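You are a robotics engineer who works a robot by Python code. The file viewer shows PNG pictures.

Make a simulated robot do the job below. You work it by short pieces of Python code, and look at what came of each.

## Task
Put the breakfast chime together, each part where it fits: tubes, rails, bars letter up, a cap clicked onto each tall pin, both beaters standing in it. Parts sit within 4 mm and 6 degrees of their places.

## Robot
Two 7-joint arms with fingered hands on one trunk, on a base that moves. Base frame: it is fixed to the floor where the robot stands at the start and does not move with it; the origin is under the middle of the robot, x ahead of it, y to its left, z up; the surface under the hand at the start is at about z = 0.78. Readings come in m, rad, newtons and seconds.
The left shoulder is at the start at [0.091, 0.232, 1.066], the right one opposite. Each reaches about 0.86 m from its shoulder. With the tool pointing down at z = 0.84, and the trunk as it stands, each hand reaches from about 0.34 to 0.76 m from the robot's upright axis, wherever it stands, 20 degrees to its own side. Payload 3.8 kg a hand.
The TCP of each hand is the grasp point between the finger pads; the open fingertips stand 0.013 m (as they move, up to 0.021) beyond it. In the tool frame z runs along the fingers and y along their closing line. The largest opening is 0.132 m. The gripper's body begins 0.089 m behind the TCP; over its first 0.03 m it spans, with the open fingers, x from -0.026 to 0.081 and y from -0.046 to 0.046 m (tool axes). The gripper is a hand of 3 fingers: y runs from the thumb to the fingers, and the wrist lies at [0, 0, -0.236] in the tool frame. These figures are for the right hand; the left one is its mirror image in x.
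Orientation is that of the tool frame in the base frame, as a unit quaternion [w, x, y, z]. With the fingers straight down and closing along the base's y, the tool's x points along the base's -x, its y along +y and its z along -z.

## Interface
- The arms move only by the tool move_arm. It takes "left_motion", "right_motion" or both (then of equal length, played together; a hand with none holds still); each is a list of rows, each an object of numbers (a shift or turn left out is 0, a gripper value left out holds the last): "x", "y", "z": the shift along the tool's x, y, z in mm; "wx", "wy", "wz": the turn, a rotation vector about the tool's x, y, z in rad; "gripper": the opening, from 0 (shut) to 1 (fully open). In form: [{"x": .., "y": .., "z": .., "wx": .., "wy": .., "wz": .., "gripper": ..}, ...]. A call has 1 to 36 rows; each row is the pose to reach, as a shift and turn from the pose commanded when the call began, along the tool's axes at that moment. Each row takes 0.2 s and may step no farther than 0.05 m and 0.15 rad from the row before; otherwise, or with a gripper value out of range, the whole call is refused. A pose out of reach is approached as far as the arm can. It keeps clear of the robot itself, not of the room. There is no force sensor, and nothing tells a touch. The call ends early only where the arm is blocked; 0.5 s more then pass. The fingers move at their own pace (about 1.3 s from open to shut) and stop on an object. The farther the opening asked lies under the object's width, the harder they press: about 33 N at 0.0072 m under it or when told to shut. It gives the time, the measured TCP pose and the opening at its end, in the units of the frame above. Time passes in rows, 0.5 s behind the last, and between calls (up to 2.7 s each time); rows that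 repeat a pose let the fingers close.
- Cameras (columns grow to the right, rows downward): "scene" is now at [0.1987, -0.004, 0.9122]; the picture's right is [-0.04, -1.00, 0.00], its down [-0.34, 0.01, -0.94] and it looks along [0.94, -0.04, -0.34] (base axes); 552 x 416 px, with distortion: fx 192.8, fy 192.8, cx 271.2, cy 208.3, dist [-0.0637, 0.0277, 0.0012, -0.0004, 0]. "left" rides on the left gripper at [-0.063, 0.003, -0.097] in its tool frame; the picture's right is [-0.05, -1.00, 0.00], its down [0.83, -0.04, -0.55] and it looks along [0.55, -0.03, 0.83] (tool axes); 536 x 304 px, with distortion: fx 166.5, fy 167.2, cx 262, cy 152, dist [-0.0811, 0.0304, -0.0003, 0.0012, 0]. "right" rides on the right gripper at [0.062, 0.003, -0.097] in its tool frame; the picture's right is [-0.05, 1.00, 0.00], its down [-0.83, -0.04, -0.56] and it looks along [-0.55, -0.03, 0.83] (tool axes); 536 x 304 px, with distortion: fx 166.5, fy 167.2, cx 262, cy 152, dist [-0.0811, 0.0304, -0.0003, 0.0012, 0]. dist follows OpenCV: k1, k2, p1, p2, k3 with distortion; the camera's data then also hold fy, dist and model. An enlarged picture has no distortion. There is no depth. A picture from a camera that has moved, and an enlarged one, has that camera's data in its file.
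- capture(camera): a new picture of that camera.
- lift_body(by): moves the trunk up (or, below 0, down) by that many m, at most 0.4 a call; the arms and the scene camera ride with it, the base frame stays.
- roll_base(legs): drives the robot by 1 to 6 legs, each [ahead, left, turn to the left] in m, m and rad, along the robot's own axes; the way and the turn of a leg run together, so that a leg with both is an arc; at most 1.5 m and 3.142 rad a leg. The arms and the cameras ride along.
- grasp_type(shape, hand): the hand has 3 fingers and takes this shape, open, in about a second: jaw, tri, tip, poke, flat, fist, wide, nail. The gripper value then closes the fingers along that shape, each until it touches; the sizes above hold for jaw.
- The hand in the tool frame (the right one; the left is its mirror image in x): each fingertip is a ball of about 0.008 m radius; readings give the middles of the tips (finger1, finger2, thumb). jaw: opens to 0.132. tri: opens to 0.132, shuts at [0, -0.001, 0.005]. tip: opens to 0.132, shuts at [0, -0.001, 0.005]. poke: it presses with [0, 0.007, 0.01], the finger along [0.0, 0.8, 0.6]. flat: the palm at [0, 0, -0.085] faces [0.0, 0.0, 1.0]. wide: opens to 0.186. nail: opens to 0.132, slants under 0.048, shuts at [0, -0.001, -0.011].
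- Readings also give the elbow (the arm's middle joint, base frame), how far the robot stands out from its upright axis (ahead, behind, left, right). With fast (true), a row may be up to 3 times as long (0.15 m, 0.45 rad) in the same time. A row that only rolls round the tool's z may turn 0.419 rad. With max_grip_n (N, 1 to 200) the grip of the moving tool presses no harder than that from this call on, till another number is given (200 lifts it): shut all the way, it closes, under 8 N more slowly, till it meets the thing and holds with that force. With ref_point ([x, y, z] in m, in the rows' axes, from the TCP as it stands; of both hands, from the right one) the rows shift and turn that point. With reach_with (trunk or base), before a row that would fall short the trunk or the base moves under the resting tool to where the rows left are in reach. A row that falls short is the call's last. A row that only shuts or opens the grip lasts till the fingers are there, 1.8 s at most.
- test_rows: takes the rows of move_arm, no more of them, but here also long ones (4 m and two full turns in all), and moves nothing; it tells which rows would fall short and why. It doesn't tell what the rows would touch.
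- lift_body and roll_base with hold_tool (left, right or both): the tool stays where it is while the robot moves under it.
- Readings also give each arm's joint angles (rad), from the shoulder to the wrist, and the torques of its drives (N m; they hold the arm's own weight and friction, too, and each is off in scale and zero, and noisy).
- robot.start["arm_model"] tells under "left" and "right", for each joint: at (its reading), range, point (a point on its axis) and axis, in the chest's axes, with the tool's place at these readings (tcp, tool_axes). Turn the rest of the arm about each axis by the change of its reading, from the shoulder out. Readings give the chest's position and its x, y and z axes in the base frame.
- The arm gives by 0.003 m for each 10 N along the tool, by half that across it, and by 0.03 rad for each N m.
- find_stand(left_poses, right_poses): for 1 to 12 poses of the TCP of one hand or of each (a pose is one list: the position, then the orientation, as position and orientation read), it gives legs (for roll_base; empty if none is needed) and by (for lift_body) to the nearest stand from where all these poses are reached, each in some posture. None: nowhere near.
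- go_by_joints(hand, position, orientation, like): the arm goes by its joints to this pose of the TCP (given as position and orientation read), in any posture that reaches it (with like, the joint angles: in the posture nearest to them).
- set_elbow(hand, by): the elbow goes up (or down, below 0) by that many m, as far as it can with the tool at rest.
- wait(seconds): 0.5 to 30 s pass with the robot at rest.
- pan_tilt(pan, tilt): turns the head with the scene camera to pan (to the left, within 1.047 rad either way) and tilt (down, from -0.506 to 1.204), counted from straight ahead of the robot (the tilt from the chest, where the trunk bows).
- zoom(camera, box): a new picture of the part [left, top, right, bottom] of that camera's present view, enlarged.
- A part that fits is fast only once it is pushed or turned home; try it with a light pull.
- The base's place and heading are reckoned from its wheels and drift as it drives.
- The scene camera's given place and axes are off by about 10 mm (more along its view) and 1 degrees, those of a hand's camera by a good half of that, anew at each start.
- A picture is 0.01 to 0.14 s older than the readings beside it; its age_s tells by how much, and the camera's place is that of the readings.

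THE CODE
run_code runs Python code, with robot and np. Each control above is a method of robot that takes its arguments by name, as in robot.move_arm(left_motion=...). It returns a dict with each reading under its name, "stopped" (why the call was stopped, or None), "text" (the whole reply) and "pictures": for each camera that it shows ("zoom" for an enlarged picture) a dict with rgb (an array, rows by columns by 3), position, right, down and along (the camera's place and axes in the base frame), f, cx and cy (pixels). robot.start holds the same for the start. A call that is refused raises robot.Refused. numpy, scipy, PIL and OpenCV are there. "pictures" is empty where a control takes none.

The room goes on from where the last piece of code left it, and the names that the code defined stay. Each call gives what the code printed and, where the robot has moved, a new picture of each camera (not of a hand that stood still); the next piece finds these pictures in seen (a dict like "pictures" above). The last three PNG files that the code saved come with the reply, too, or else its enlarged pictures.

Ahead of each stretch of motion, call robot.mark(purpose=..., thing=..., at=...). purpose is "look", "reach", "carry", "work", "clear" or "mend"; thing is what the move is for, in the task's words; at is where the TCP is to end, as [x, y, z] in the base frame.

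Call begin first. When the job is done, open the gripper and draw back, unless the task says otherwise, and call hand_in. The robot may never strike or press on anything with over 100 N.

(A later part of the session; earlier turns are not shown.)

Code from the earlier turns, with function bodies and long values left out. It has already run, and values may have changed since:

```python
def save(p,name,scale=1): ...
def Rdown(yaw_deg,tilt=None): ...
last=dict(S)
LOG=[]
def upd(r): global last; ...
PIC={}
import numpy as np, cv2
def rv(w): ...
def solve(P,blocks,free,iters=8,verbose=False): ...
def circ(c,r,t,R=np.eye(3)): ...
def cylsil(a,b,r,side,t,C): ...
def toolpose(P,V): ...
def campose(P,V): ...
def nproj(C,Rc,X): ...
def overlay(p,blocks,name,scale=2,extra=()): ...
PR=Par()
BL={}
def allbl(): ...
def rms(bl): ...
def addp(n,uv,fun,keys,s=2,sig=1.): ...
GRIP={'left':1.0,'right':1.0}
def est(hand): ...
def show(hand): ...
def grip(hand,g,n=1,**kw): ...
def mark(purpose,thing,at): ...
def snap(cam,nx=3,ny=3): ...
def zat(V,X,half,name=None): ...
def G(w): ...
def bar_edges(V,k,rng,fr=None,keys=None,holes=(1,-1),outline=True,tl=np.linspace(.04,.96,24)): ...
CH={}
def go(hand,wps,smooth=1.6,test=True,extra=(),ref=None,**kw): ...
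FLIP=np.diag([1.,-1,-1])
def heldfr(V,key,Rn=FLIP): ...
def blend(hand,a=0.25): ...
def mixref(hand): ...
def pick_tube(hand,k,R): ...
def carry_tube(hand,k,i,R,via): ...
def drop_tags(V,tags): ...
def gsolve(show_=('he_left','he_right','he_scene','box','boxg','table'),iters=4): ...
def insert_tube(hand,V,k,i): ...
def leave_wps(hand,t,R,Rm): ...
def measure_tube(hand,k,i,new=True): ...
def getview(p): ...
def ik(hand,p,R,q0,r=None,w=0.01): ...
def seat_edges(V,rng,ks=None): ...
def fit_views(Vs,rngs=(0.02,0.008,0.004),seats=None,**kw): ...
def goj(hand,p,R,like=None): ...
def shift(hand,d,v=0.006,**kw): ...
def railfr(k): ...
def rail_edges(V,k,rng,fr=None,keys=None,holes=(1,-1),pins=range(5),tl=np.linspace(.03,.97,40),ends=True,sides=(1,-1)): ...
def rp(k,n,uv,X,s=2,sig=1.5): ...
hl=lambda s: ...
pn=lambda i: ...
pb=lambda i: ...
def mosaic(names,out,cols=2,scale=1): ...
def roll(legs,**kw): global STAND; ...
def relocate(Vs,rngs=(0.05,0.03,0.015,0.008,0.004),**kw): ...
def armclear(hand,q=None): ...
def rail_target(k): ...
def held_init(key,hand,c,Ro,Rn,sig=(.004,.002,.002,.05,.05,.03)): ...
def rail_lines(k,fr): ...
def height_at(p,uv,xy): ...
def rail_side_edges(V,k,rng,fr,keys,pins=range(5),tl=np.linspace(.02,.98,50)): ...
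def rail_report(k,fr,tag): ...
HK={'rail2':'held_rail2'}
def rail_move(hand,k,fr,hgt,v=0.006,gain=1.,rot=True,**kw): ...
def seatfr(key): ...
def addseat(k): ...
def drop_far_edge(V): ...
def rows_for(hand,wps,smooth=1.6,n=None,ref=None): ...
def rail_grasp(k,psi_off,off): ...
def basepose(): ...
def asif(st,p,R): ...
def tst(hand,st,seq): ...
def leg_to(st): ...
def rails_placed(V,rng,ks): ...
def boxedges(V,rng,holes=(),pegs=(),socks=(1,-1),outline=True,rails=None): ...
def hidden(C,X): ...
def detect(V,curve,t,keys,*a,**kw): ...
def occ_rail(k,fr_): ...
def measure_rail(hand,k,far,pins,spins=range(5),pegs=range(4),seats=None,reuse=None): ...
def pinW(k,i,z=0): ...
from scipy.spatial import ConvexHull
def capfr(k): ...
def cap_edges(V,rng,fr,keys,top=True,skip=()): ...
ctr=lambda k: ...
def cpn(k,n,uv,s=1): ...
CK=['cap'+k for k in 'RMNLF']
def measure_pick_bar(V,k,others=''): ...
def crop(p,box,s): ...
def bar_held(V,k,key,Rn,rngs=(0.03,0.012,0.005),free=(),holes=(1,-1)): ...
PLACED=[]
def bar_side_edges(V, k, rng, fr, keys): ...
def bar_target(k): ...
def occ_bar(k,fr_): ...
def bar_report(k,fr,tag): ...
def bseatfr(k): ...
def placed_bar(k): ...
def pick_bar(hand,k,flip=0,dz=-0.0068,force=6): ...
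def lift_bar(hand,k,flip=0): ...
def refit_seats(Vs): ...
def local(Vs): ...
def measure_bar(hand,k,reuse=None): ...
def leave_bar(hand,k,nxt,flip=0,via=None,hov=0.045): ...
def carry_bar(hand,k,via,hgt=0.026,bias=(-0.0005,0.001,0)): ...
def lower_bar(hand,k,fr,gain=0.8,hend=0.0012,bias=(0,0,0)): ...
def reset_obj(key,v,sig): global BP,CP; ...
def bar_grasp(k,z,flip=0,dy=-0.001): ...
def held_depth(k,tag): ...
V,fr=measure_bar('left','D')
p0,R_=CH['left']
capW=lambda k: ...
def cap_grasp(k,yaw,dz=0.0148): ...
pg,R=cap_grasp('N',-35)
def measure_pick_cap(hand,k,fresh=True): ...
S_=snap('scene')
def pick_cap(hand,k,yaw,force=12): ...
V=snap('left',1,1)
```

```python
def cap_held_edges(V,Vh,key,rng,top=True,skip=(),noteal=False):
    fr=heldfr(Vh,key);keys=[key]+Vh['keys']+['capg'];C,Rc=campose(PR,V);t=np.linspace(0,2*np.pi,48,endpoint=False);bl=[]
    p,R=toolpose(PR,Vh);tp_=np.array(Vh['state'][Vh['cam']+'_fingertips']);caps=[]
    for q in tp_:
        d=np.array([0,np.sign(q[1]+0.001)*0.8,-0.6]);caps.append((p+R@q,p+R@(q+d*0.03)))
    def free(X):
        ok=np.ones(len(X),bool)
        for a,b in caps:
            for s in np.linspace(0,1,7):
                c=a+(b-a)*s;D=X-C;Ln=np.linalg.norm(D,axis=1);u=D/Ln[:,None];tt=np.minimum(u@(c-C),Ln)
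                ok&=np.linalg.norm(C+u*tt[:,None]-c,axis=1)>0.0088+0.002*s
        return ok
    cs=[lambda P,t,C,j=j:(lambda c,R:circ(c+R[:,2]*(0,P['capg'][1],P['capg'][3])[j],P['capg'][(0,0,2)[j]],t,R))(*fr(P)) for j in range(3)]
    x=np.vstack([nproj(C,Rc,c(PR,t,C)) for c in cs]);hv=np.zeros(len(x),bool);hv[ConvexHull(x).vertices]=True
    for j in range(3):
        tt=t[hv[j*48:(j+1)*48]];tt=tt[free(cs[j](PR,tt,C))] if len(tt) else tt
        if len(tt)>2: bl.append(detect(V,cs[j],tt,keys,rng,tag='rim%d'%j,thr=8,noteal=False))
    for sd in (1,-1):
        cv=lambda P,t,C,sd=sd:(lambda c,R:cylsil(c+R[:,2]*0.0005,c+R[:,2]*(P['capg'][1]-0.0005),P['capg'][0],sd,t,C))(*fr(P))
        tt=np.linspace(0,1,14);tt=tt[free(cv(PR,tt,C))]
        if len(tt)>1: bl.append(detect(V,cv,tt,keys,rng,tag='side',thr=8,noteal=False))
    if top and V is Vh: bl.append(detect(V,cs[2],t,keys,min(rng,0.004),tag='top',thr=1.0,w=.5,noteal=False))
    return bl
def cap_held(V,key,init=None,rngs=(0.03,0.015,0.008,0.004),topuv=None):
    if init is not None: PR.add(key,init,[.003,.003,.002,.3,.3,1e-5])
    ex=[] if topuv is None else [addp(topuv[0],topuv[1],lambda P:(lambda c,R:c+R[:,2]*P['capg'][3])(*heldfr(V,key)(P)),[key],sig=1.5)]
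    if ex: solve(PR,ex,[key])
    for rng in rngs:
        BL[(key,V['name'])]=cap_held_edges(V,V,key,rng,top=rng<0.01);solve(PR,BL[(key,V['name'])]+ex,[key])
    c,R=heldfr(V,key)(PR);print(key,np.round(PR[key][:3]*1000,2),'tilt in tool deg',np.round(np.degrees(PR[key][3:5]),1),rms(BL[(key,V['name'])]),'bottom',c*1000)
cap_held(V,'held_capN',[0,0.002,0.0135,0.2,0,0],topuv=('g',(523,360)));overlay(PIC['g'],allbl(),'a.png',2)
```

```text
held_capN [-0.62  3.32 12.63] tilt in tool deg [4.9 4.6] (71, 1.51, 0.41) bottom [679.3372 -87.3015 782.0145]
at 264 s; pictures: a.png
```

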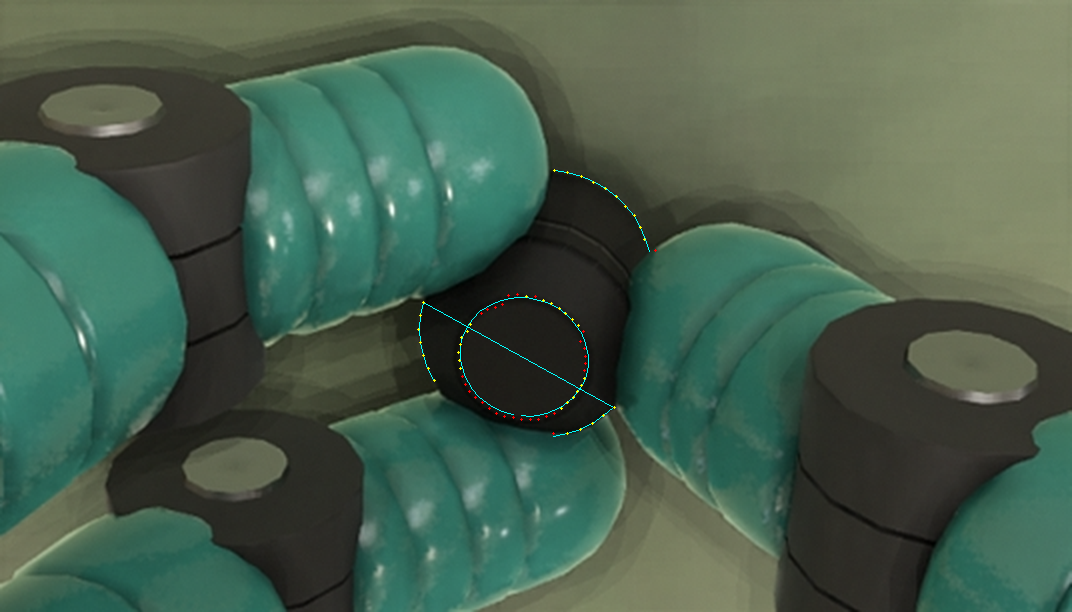

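```python
mark('mend','cap',est('left')[0]);grip('left',G(0.023))
V=measure_pick_cap('left','N')
```

```text
left t 265.4 p [676.5711 -89.7934 794.351 ] rpy [ -0.14  -0.08 -34.89] open 0.0237 tips [[-0.0115, 0.0199, 0.0052], [0.0117, 0.0198, 0.0049], [0.0002, -0.0198, 0.0043]] q [1.775, 0.997, -1.449, 1.477, -1.543, 1.337, -1.049] tq [12.8, 4.98, 9.31, 1.86, -0.03, 0.02, -0.03]
cap N [681.3455 -84.6737] view [-0.0581 -0.0599  0.1877 -0.2161  0.1665  0.0011] (53, 5.29, 0.7) in tool [-0.7156  6.6321 14.7162]
at 266 s; pictures: scene, left, a.png
```

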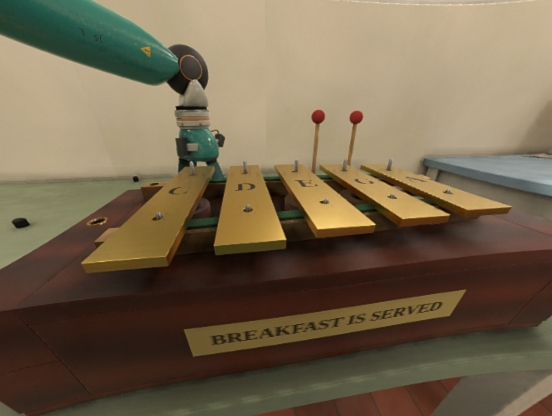

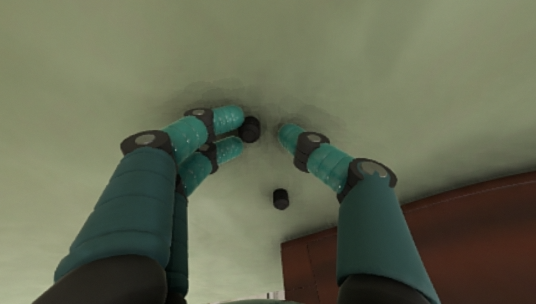

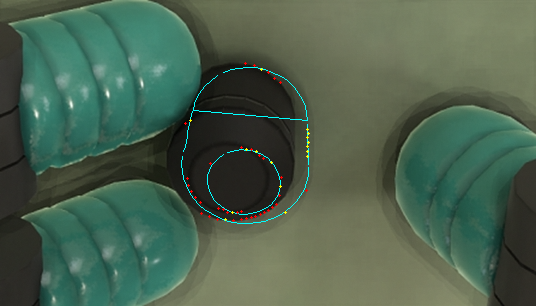

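```python
nm='zc%d'%len(LOG)
cap_held(V,'tmp_cap',[0,0.008,0.0145,0,0,0],topuv=(nm,(476,360)),rngs=(0.015,0.008,0.004));overlay(PIC[nm],BL[('tmp_cap',V['name'])],'a.png',2)
```

```text
tmp_cap [-1.52  8.35 14.01] tilt in tool deg [0. 0.] (106, 0.75, 0.17) bottom [682.984  -83.7255 780.811 ]
at 266 s; pictures: a.png
```

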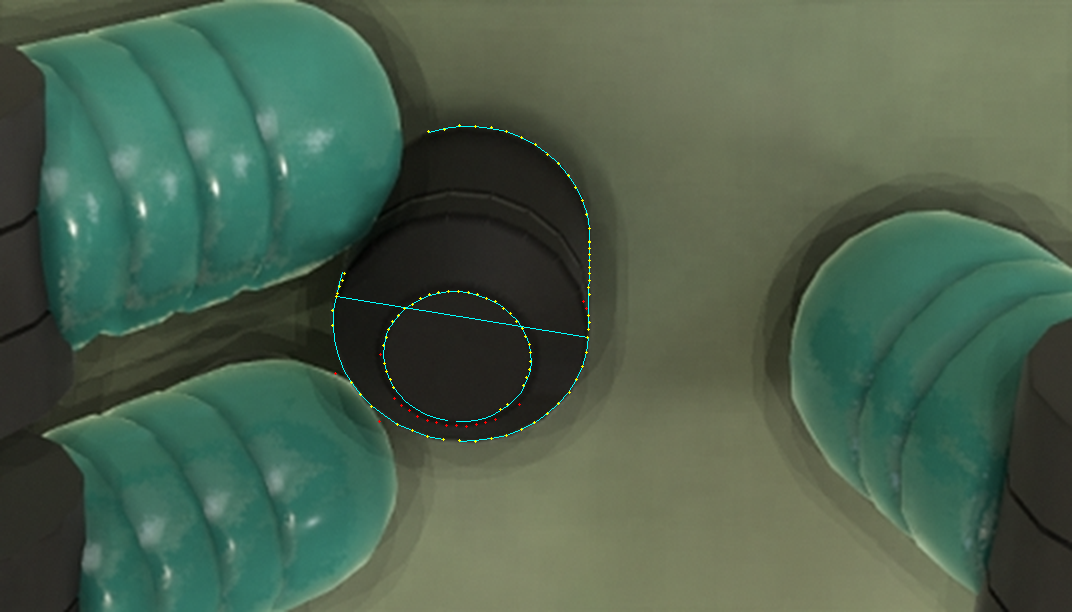

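```python
BL.pop(('tmp_cap',V['name']));c,_=heldfr(V,'tmp_cap')(PR);reset_obj('capN',c[:2],.002)
def cap_grasp(k,yaw,dz=0.0146):
    R=Rdown(yaw)@rv([-0.025,0,0]);return capW(k)+[0,0,dz]-R@[0,0.0023,0],R
pg,R=cap_grasp('N',-35);go('left',[(pg,R,None,0.004)])
grip('left',0,max_grip_n=5)
V=snap('left',1,1);nm='g%d'%len(LOG);zat(V,capW('N')+[0,0,0.008],26,nm)
p,Rr=est('left');cap_held(V,'held_capN2',np.r_[Rr.T@(capW('N')-p),0.025,0,0],rngs=(0.02,0.012,0.008,0.004));overlay(PIC[nm],allbl(),'a.png',2)
```

```text
left t 266.6 p [682.6146 -85.906  794.8688] rpy [  1.28   0.12 -34.95] open 0.0234 tips [[-0.0115, 0.0199, 0.0052], [0.0117, 0.0198, 0.0049], [0.0002, -0.0198, 0.0043]] q [1.782, 0.991, -1.457, 1.463, -1.557, 1.347, -1.052] tq [12.96, 4.43, 9.27, 1.48, -0.1, 0.1, -0.03]
  miss mm [ 0.9494 -0.297   0.2156]
left t 267.9 p [682.615  -85.943  794.9134] rpy [  1.28   0.12 -34.95] open 0.006 tips [[-0.0118, 0.0105, 0.0056], [0.0117, 0.0092, 0.0053], [0.0, -0.0132, 0.004]] q [1.782, 0.991, -1.457, 1.463, -1.557, 1.347, -1.052] tq [12.72, 4.9, 9.05, 1.3, -0.19, -0.06, -0.01]
held_capN2 [-0.33  0.9  14.54] tilt in tool deg [1.6 0.2] (78, 0.74, 0.13) bottom [683.4105 -85.1629 780.5508]
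at 268 s; pictures: scene, left, a.png
```

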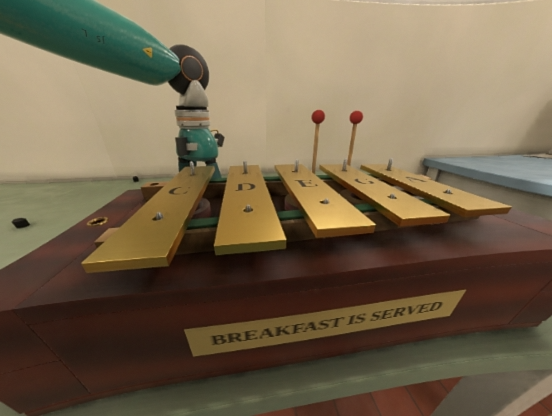

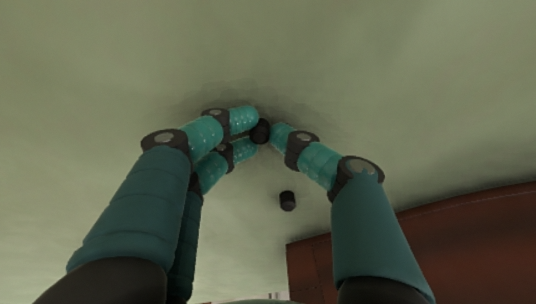

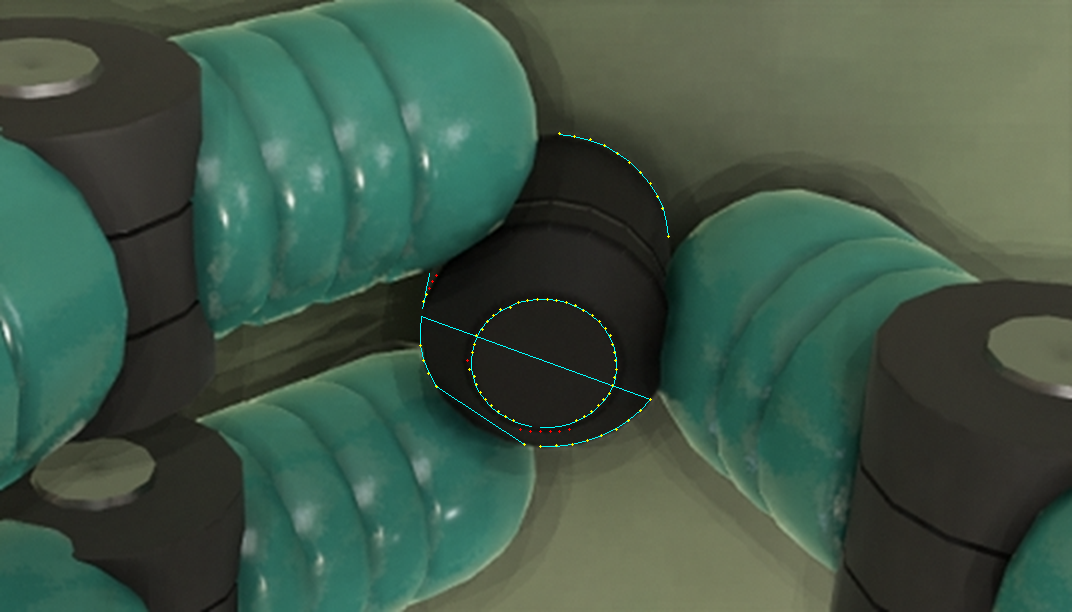

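```python
HK['capN']='held_capN2'
def bars_placed(V,rng):
    bl=[]
    for k in PLACED:
        key='seatb'+k
        bl+=bar_side_edges(V,k,rng,bseatfr(k),[key,'box']) if V['cam']=='scene' else bar_edges(V,k,rng,bseatfr(k),[key,'box'],holes=())
    return bl
def refit_seats(Vs):
    names=[v['name'] for v in Vs];ks=['seatr1','seatr2']
    for k in ks: PR.prior[k]=(PR[k].copy(),np.array([.0003,.0003,.00005,.002,.0005,.0015]))
    for k in PLACED:
        kk='seatb'+k;m=PR[kk].copy();m[2]=0.0249;m[3:5]=0;PR.prior[kk]=(m,np.array([.0005,.0005,.0001,.002,.002,.01]));ks.append(kk)
    solve(PR,local(Vs),names+ks)
CAPPED={}
def fit_top(Vs):
    for rng in (0.015,0.008,0.004):
        for v in Vs: BL[('box',v['name'])]=boxedges(v,rng)+bars_placed(v,rng)
        if rng>0.01: solve(PR,[b for v in Vs for b in BL[('box',v['name'])]],[v['name'] for v in Vs])
        else: refit_seats(Vs)
    print([(v['name'],rms(BL[('box',v['name'])]),np.round(PR[v['name']]*1000,1).tolist()) for v in Vs])
def tipW(i): return pinW('2',i,0.023)
def carry_cap(hand,k,i,via,hov=0.004):
    V0=None;c,Ro=(lambda p,R,e:(p+R@e[:3],R@rv(e[3:6])@FLIP))(*CH[hand],PR[HK['cap'+k]])
    yaw=via[-1][1];Rc=Rdown(yaw)@FLIP;e=PR[HK['cap'+k]].copy();R1=Rdown(yaw)@rv([-np.clip(e[3],-.1,.1),-np.clip(e[4]*0.5,-.05,.05),0]);p1=tipW(i)+[0,0,hov]-R1@e[:3]
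    p0,R_=CH[hand];tl=Rdown(yaw).T@R1
    wps=[(p0+[0,0,0.03],R_,None,0.02)]+[(p,Rdown(y)@tl,None,0.04) for p,y in via]+[(p1+[0,0,0.025],R1,None,0.035),(p1,R1,None,0.012)]
    mark('carry','cap',p1-[0,0,0.014]);go(hand,wps,ref=CH[hand])
def measure_cap(hand,k,i,show_=True):
    V=snap(hand);S_=snap('scene');L=len(LOG);key='held_cap%s_%d'%(k,L);prev=PR[HK['cap'+k]].copy();HK['cap'+k]=key
    PR.add(key,prev,[.001,.001,.0007,.03,.02,1e-5]);c,_=heldfr(V,key)(PR)
    zat(V,c+[0,0,0.004],26,'zc%d'%L);zat(V,tipW(i)-[0,0,0.01],75,'zw%d'%L);zat(S_,tipW(i),35,'zs%d'%L)
    for j in (i-1,i+1):
        if 0<=j<5: zat(S_,tipW(j),35,'zs%d_%d'%(L,j))
    cap_held(V,key,rngs=(0.012,0.008,0.004));fit_top([V,S_])
    c,Ro=heldfr(V,key)(PR);print('cap bottom - pin tip mm',np.round((c-tipW(i))*1000,2),'lean deg',np.round(np.degrees(Ro[:2,2]),1))
    t=np.linspace(0,2*np.pi,40);ex=[circ(c,PR['capg'][0],t,Ro),tipW(i)]
    if show_: overlay(PIC['zc%d'%L],allbl(),'a.png',1,extra=[np.array([tipW(i),pinW('2',i,0.009)])]);overlay(PIC['zs%d'%L],[],'b.png',2,extra=ex)
    return V,c
carry_cap('left','N',3,[([0.66,-0.11,0.955],-35),([0.52,-0.245,0.97],-35)])
V,c=measure_cap('left','N',3);blend('left')
```

```text
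left t 271.6 p [ 477.0804 -287.0991  936.5088] rpy [  1.29   0.15 -34.94] open 0.0057 tips [[-0.0113, 0.0098, 0.005], [0.0123, 0.0092, 0.0056], [-0.0002, -0.0118, 0.0037]] q [2.159, 0.592, -1.377, 1.691, -1.36, 1.538, -0.358] tq [12.13, 4.43, 9.4, 1.07, -0.11, 0.01, 0.0]
  miss mm [ 1.0414 -1.4949 -1.347 ]
held_capN_127 [-0.24  1.27 14.01] tilt in tool deg [3.7 1.6] (75, 0.69, 0.05) bottom [ 478.02   -285.5463  922.4352]
[('v_left_127', (383, 0.44, 0.04), [-0.4, 0.3, 0.8, 0.6, 0.5, 0.5]), ('v_scene_127', (838, 0.51, 0.13), [0.1, -0.2, 0.1, -0.3, -0.2, 0.3])]
cap bottom - pin tip mm [ 0.55 -0.33  3.89] lean deg [2.8 0.9]
  est-chain mm [ 0.5009 -0.7898 -0.6299] deg [-0.0292  0.3525  0.0828]
at 272 s; pictures: scene, left, a.png, b.png
```

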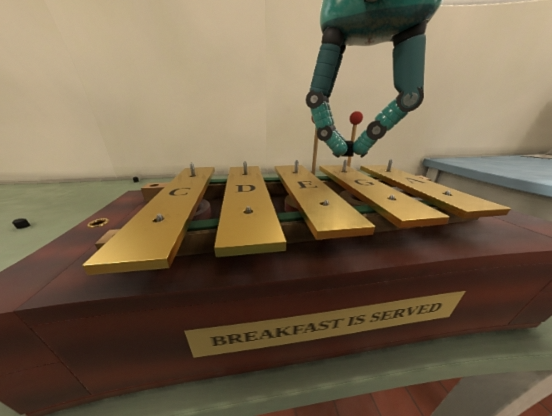

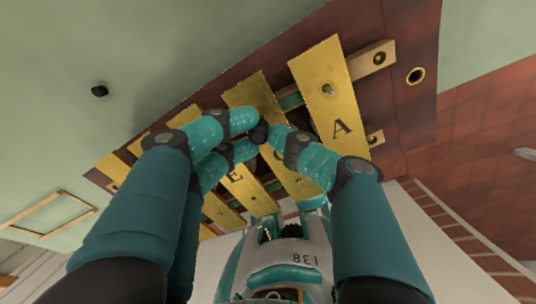

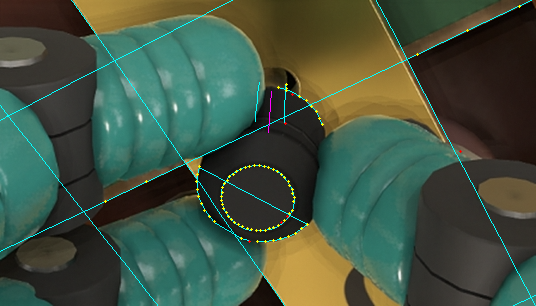

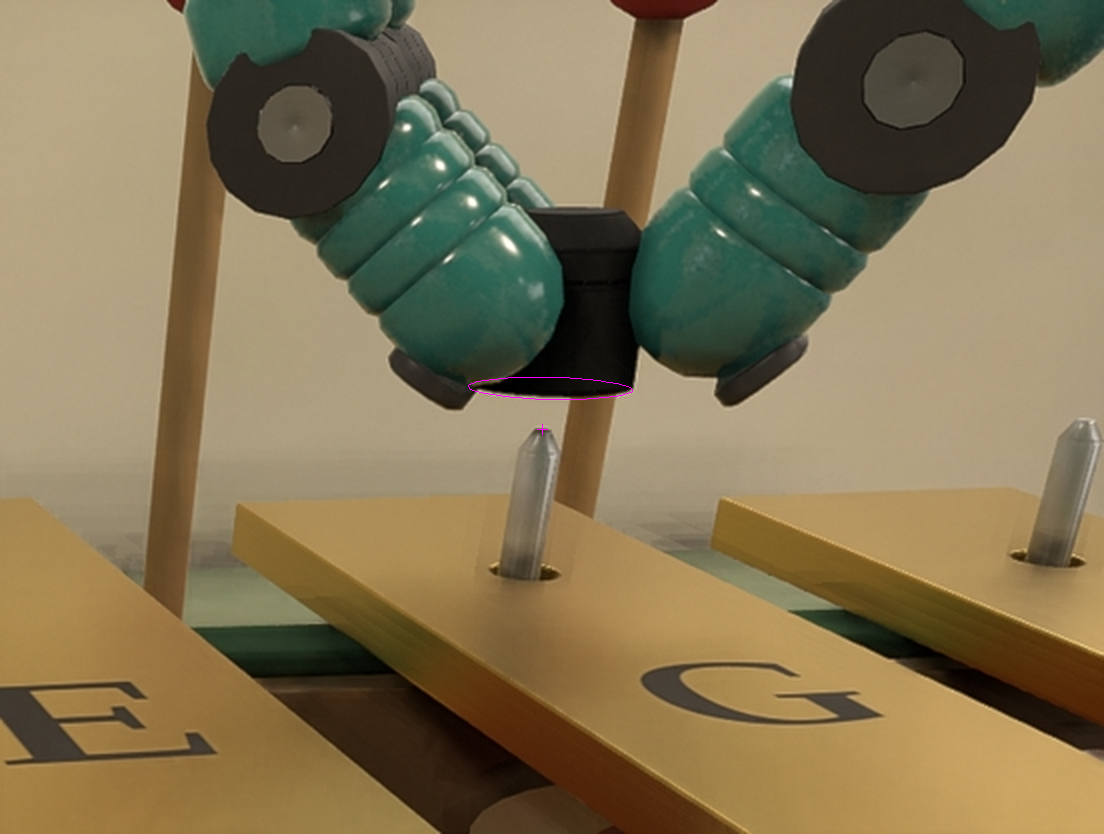

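```python
import inspect
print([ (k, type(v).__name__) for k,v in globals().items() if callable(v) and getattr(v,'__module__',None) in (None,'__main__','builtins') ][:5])
print(PR['capg'], PR[HK['capN']])
S_=snap('scene');zat(S_,tipW(3),30,'t1');save(PIC['t1'],'a.png') if False else None
overlay(PIC['t1'],[],'a.png',2)
zat(V,tipW(3),40,'t2');overlay(PIC['t2'],[],'b.png',2)
show('left');print(CH['left'],GRIP)
print(last['left_joint torques'], last['left_fingertips'], last['left_opening'])
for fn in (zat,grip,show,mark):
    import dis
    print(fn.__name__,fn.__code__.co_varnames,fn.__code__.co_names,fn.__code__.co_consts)
```

```text
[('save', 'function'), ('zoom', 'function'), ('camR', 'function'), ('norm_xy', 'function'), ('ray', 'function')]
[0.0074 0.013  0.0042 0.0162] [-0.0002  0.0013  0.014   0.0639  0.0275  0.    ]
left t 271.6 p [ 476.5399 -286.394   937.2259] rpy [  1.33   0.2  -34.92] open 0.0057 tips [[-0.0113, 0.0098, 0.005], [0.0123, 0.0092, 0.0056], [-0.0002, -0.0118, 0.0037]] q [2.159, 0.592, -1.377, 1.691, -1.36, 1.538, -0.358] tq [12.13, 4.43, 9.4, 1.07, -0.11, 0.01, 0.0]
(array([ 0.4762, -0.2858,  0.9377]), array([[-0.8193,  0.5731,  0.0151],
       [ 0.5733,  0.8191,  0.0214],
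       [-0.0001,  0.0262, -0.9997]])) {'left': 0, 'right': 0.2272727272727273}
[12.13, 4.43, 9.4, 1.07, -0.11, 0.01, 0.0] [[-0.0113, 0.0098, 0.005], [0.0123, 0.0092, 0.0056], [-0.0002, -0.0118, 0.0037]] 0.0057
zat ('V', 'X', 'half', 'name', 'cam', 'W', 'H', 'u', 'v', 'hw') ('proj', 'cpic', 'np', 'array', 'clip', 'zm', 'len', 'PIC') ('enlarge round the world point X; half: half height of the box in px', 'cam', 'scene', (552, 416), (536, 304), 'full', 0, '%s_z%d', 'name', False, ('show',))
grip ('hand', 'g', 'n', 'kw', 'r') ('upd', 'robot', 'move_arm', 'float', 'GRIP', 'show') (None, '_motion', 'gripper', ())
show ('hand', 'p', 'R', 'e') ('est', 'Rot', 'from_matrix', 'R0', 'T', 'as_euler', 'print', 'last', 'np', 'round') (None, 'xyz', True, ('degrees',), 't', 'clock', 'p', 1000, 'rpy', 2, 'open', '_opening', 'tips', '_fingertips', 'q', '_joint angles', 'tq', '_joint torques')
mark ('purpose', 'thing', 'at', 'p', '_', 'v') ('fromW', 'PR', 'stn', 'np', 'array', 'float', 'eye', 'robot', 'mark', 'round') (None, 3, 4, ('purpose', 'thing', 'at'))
at 272 s; pictures: a.png, b.png
```

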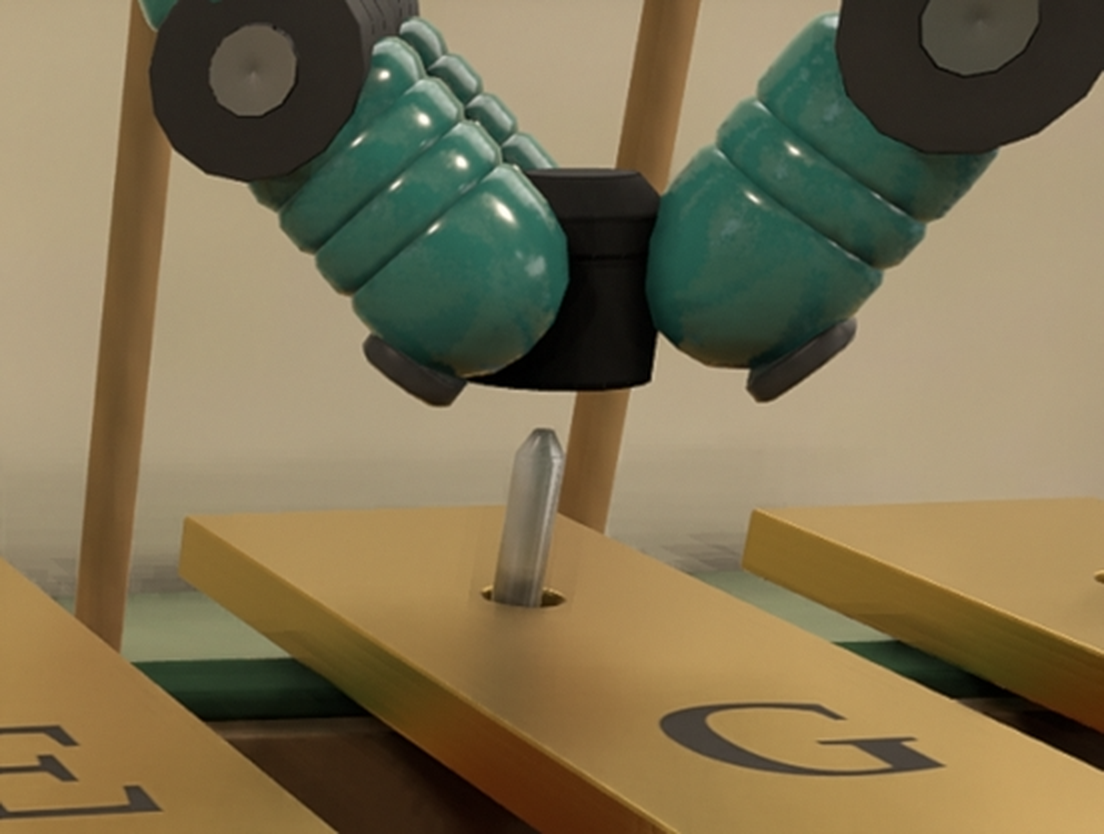

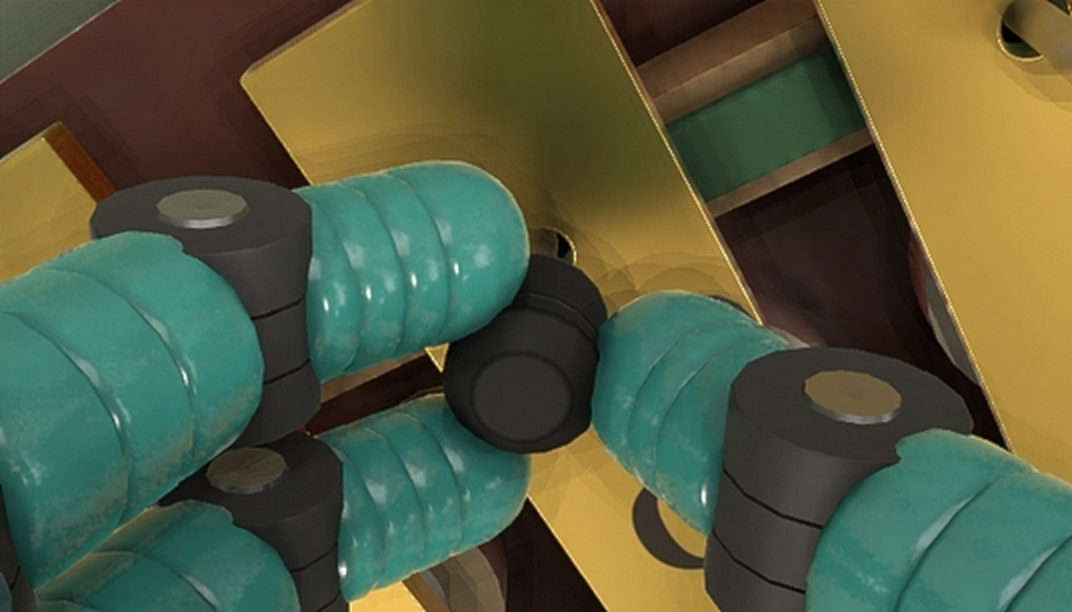

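```python
mark('carry','cap',est('left')[0]+[0,0,-0.011])
p,R=CH['left']
go('left',[(p+[-0.00045,0.00025,-0.003],R,None,0.003),(p+[-0.00045,0.00025,-0.011],R,None,0.003)],ref=CH['left'])
V,c=measure_cap('left','N',3)
```

```text
left t 273.0 p [ 475.5136 -285.5476  926.454 ] rpy [  1.32   0.11 -35.  ] open 0.0057 tips [[-0.0113, 0.0098, 0.005], [0.0123, 0.0092, 0.0056], [-0.0002, -0.0118, 0.0037]] q [2.145, 0.59, -1.386, 1.705, -1.377, 1.525, -0.349] tq [12.45, 3.91, 9.49, 1.25, -0.06, 0.05, -0.03]
  miss mm [-0.2006  0.004  -0.2443]
held_capN_128 [-0.44  1.28 13.79] tilt in tool deg [3.7 1.2] (79, 0.74, 0.06) bottom [ 476.9831 -284.4169  913.2012]
[('v_left_128', (409, 0.52, 0.04), [-0.2, 0.0, 0.9, 0.1, -0.2, 1.2]), ('v_scene_128', (837, 0.57, 0.13), [0.3, -0.3, 0.1, -0.1, 0.1, 0.3])]
cap bottom - pin tip mm [-0.33  0.47 -5.28] lean deg [2.5 1.2]
at 273 s; pictures: scene, left, a.png, b.png
```

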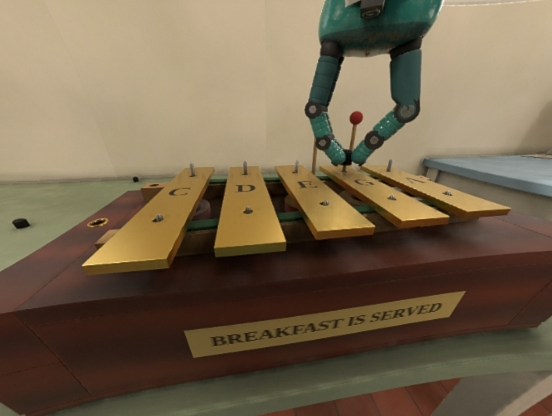

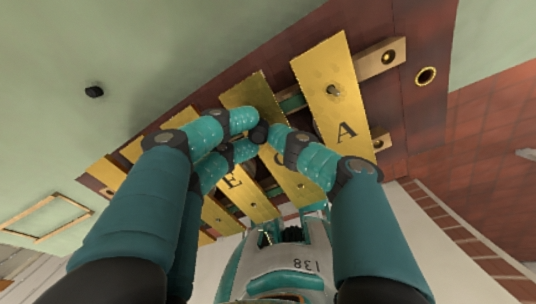

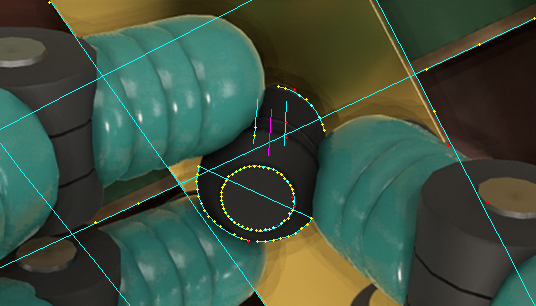

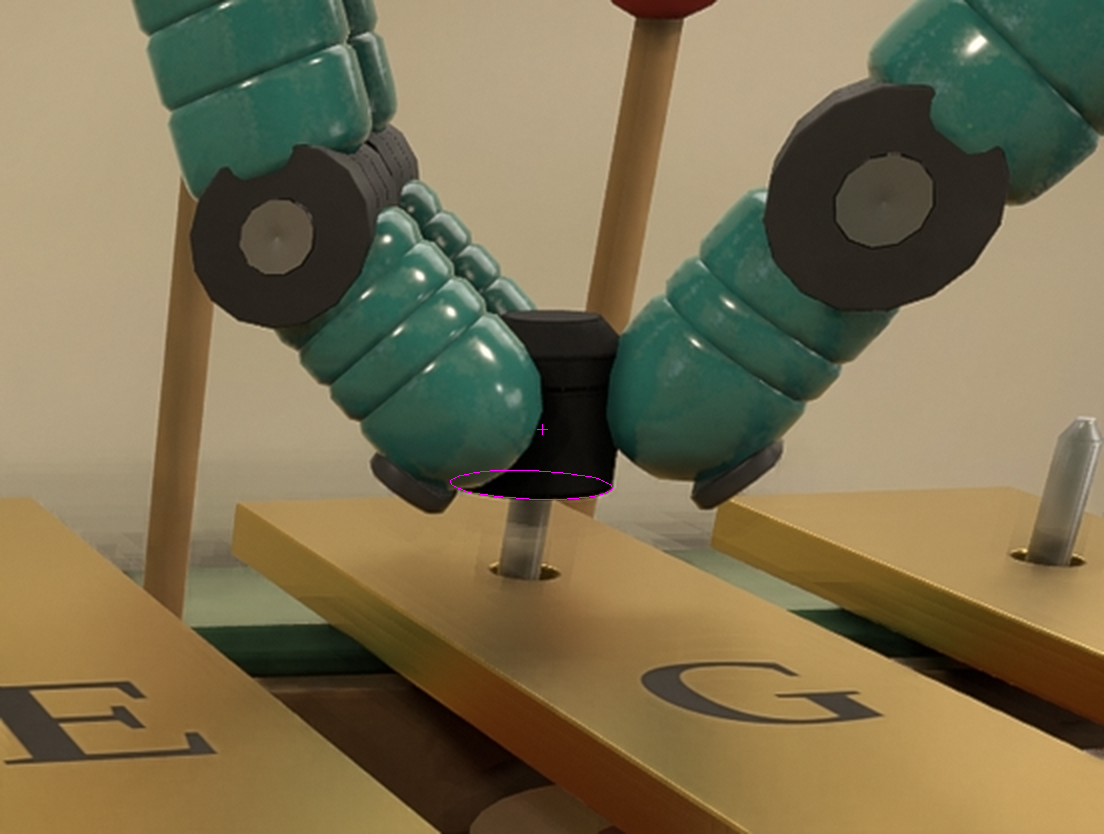

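```python
mark('work','cap',est('left')[0]+[0,0,-0.006])
p,R=CH['left']
go('left',[(p+[0.0002,-0.0002,-0.006],R,None,0.002)],ref=CH['left'])
V,c=measure_cap('left','N',3)
```

```text
left t 274.2 p [ 475.2656 -285.8739  921.5634] rpy [  1.3    0.06 -34.97] open 0.0053 tips [[-0.0119, 0.0086, 0.005], [0.0128, 0.0086, 0.0051], [-0.0002, -0.0118, 0.0037]] q [2.136, 0.588, -1.391, 1.707, -1.386, 1.517, -0.347] tq [10.83, 2.99, 7.39, 1.44, 0.01, -0.04, 0.0]
  miss mm [-0.6486 -0.1223  0.8651]
held_capN_129 [-0.35  1.41 12.36] tilt in tool deg [0.8 0.8] (83, 0.74, 0.02) bottom [ 476.5924 -284.2696  910.0042]
[('v_left_129', (404, 0.44, 0.04), [0.1, -0.2, 0.4, 0.3, 0.9, 1.1]), ('v_scene_129', (825, 0.59, 0.14), [0.3, -0.4, 0.1, -0.1, 0.1, 0.2])]
cap bottom - pin tip mm [-0.36  0.34 -8.95] lean deg [ 0.4 -0.9]
at 274 s; pictures: scene, left, a.png, b.png
```

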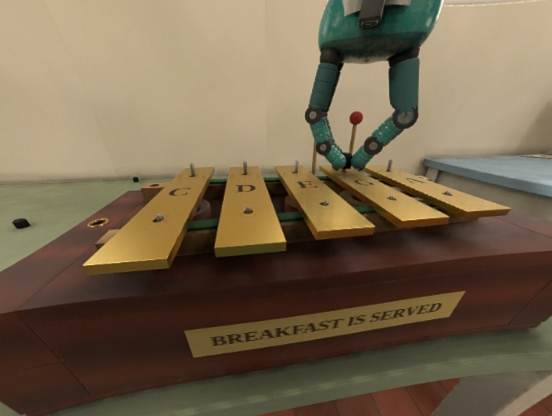

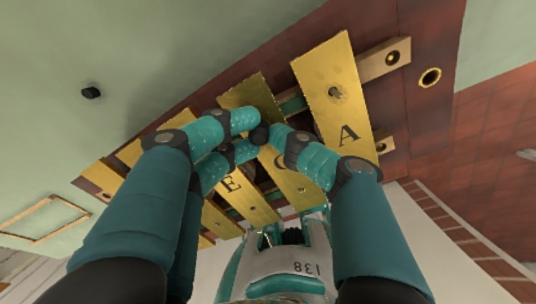

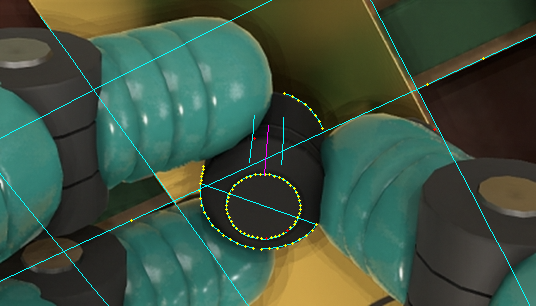

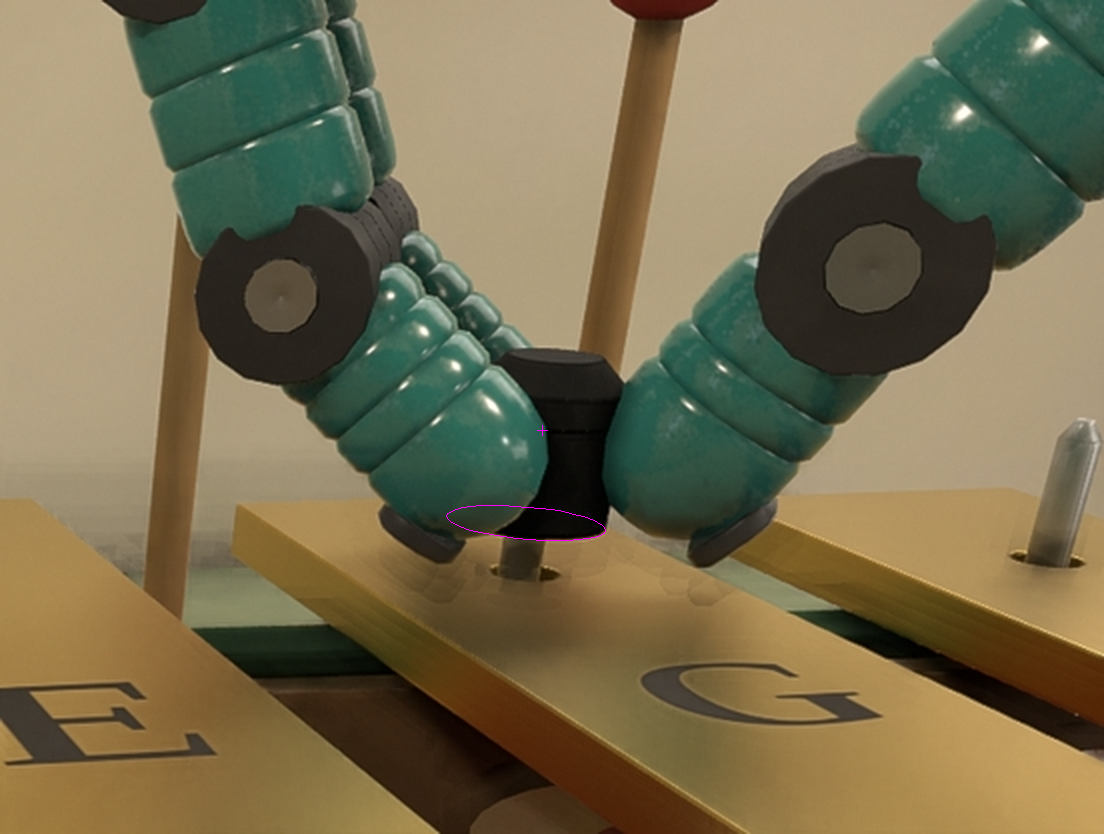

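```python
tq_press=np.array(last['left_joint torques'])
mark('work','cap',est('left')[0]+[0,0,0.005])
p,R=CH['left']
go('left',[(p+[0,0,0.005],R,None,0.0025)],ref=CH['left'])
V,c=measure_cap('left','N',3)
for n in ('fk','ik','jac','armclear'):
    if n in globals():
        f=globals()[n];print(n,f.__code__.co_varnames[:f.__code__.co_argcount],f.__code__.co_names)
```

```text
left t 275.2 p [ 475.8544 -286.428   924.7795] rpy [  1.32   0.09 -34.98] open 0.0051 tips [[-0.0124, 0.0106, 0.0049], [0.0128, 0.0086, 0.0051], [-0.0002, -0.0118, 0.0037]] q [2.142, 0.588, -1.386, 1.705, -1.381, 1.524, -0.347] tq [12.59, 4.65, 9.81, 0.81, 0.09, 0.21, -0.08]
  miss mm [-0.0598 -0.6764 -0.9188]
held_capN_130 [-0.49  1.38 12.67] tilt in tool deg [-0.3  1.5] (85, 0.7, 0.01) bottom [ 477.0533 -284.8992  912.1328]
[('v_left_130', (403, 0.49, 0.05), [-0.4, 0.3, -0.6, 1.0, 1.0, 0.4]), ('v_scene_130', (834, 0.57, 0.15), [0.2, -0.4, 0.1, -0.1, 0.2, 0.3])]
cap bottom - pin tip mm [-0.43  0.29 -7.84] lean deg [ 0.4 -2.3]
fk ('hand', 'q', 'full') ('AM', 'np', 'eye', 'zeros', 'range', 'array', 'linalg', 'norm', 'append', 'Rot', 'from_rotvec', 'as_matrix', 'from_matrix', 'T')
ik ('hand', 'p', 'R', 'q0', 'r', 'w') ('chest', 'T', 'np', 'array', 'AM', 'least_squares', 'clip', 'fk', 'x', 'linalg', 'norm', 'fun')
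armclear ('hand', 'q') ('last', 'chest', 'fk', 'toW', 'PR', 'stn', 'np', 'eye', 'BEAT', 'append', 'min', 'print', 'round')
at 275 s; pictures: scene, a.png, b.png
```

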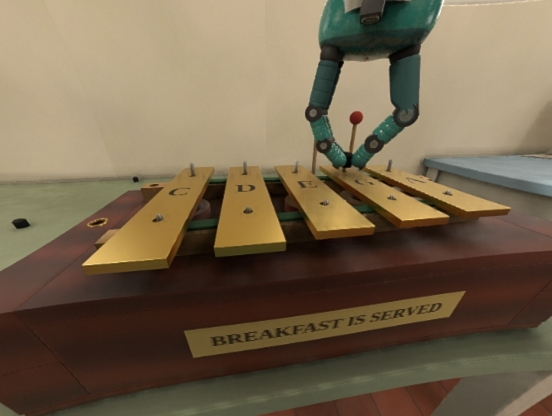

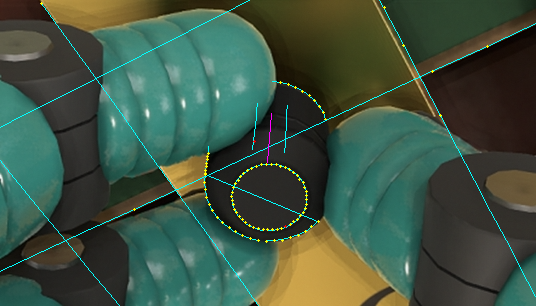

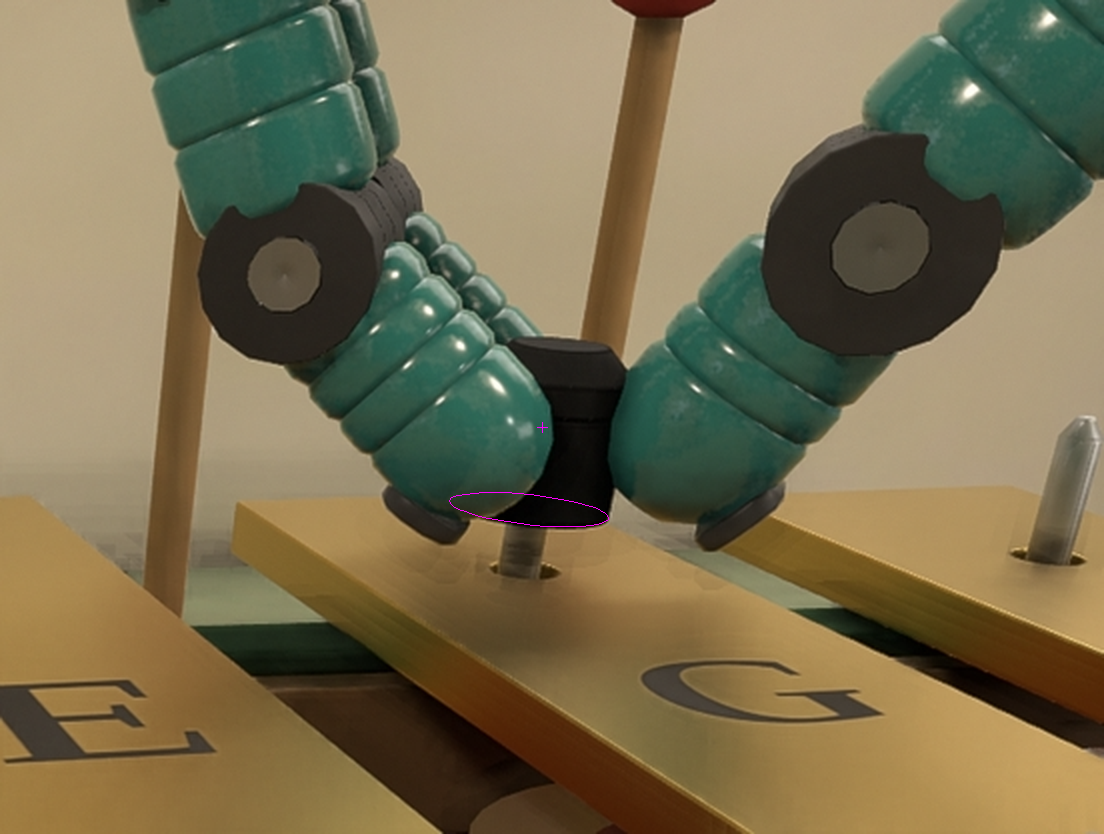

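```python
p,R=CH['left']
go('left',[(p+[0,0.0003,0.0035],R,None,0.0035)],ref=CH['left'])
V,c=measure_cap('left','N',3)
```

```text
left t 276.1 p [ 475.7907 -286.2538  929.2164] rpy [  1.25   0.07 -34.95] open 0.0047 tips [[-0.0124, 0.0106, 0.0049], [0.0128, 0.0086, 0.0051], [-0.0002, -0.0118, 0.0037]] q [2.147, 0.59, -1.382, 1.702, -1.375, 1.527, -0.349] tq [12.81, 4.66, 9.57, 1.18, 0.01, 0.2, -0.05]
  miss mm [-0.1235 -0.8022  0.0181]
held_capN_131 [-0.23  1.64 13.07] tilt in tool deg [1.4 2. ] (87, 0.63, 0.03) bottom [ 477.0449 -284.7889  916.4662]
[('v_left_131', (415, 0.52, 0.05), [-0.4, 0.4, -1.3, 1.4, 0.3, 0.2]), ('v_scene_131', (835, 0.57, 0.14), [0.2, -0.4, 0.0, -0.1, 0.1, 0.3])]
cap bottom - pin tip mm [-0.43  0.45 -4.24] lean deg [ 1.8 -1.2]
at 276 s; pictures: scene, left, a.png, b.png
```

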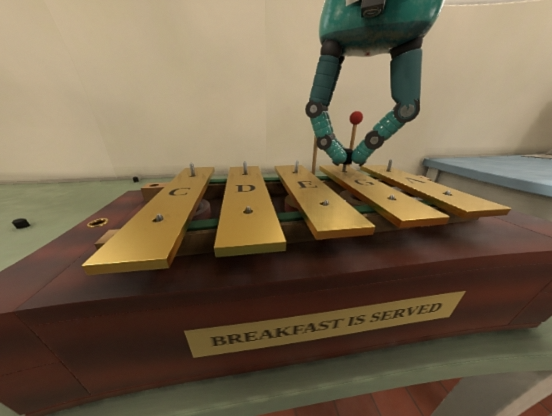

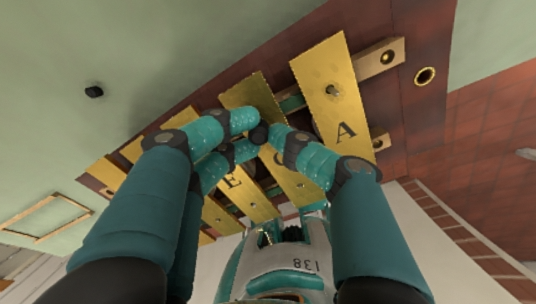

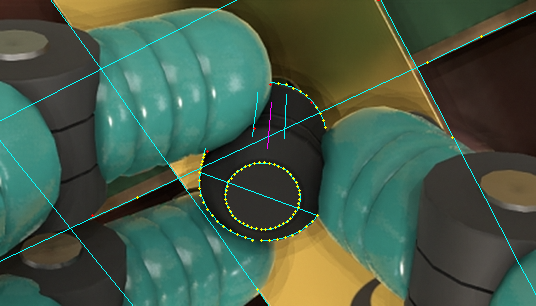

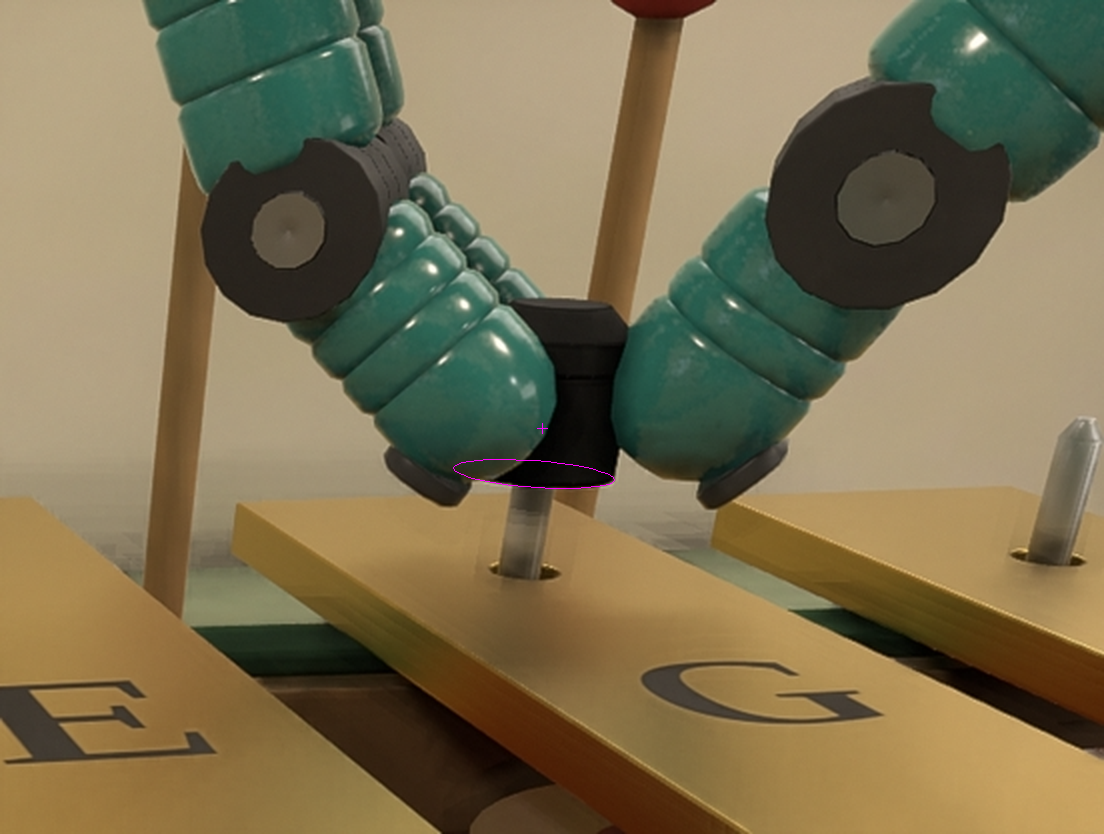

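```python
mark('work','cap',est('left')[0]+[0,0,-0.006])
p,R=CH['left']
go('left',[(p+[0.0002,0,0.007],R,None,0.004)],ref=CH['left'])
V,c=measure_cap('left','N',3)
```

```text
left t 277.1 p [ 475.7593 -285.5352  935.829 ] rpy [  1.29   0.1  -34.97] open 0.0047 tips [[-0.0124, 0.0106, 0.0049], [0.0128, 0.0086, 0.0051], [-0.0002, -0.0118, 0.0037]] q [2.157, 0.593, -1.374, 1.698, -1.363, 1.539, -0.353] tq [12.7, 3.89, 9.58, 0.53, -0.06, 0.15, -0.07]
  miss mm [-0.3548 -0.0835 -0.3693]
held_capN_132 [ 0.03  1.73 13.05] tilt in tool deg [1.1 2.9] (85, 0.54, 0.04) bottom [ 476.3346 -283.757   923.068 ]
[('v_left_132', (421, 0.51, 0.06), [0.3, 0.2, -0.2, 0.6, 0.6, 1.5]), ('v_scene_132', (839, 0.54, 0.13), [0.3, -0.4, 0.0, -0.1, 0.1, 0.3])]
cap bottom - pin tip mm [-0.49  1.35  3.49] lean deg [ 2.4 -1.9]
at 277 s; pictures: scene, left, a.png, b.png
```

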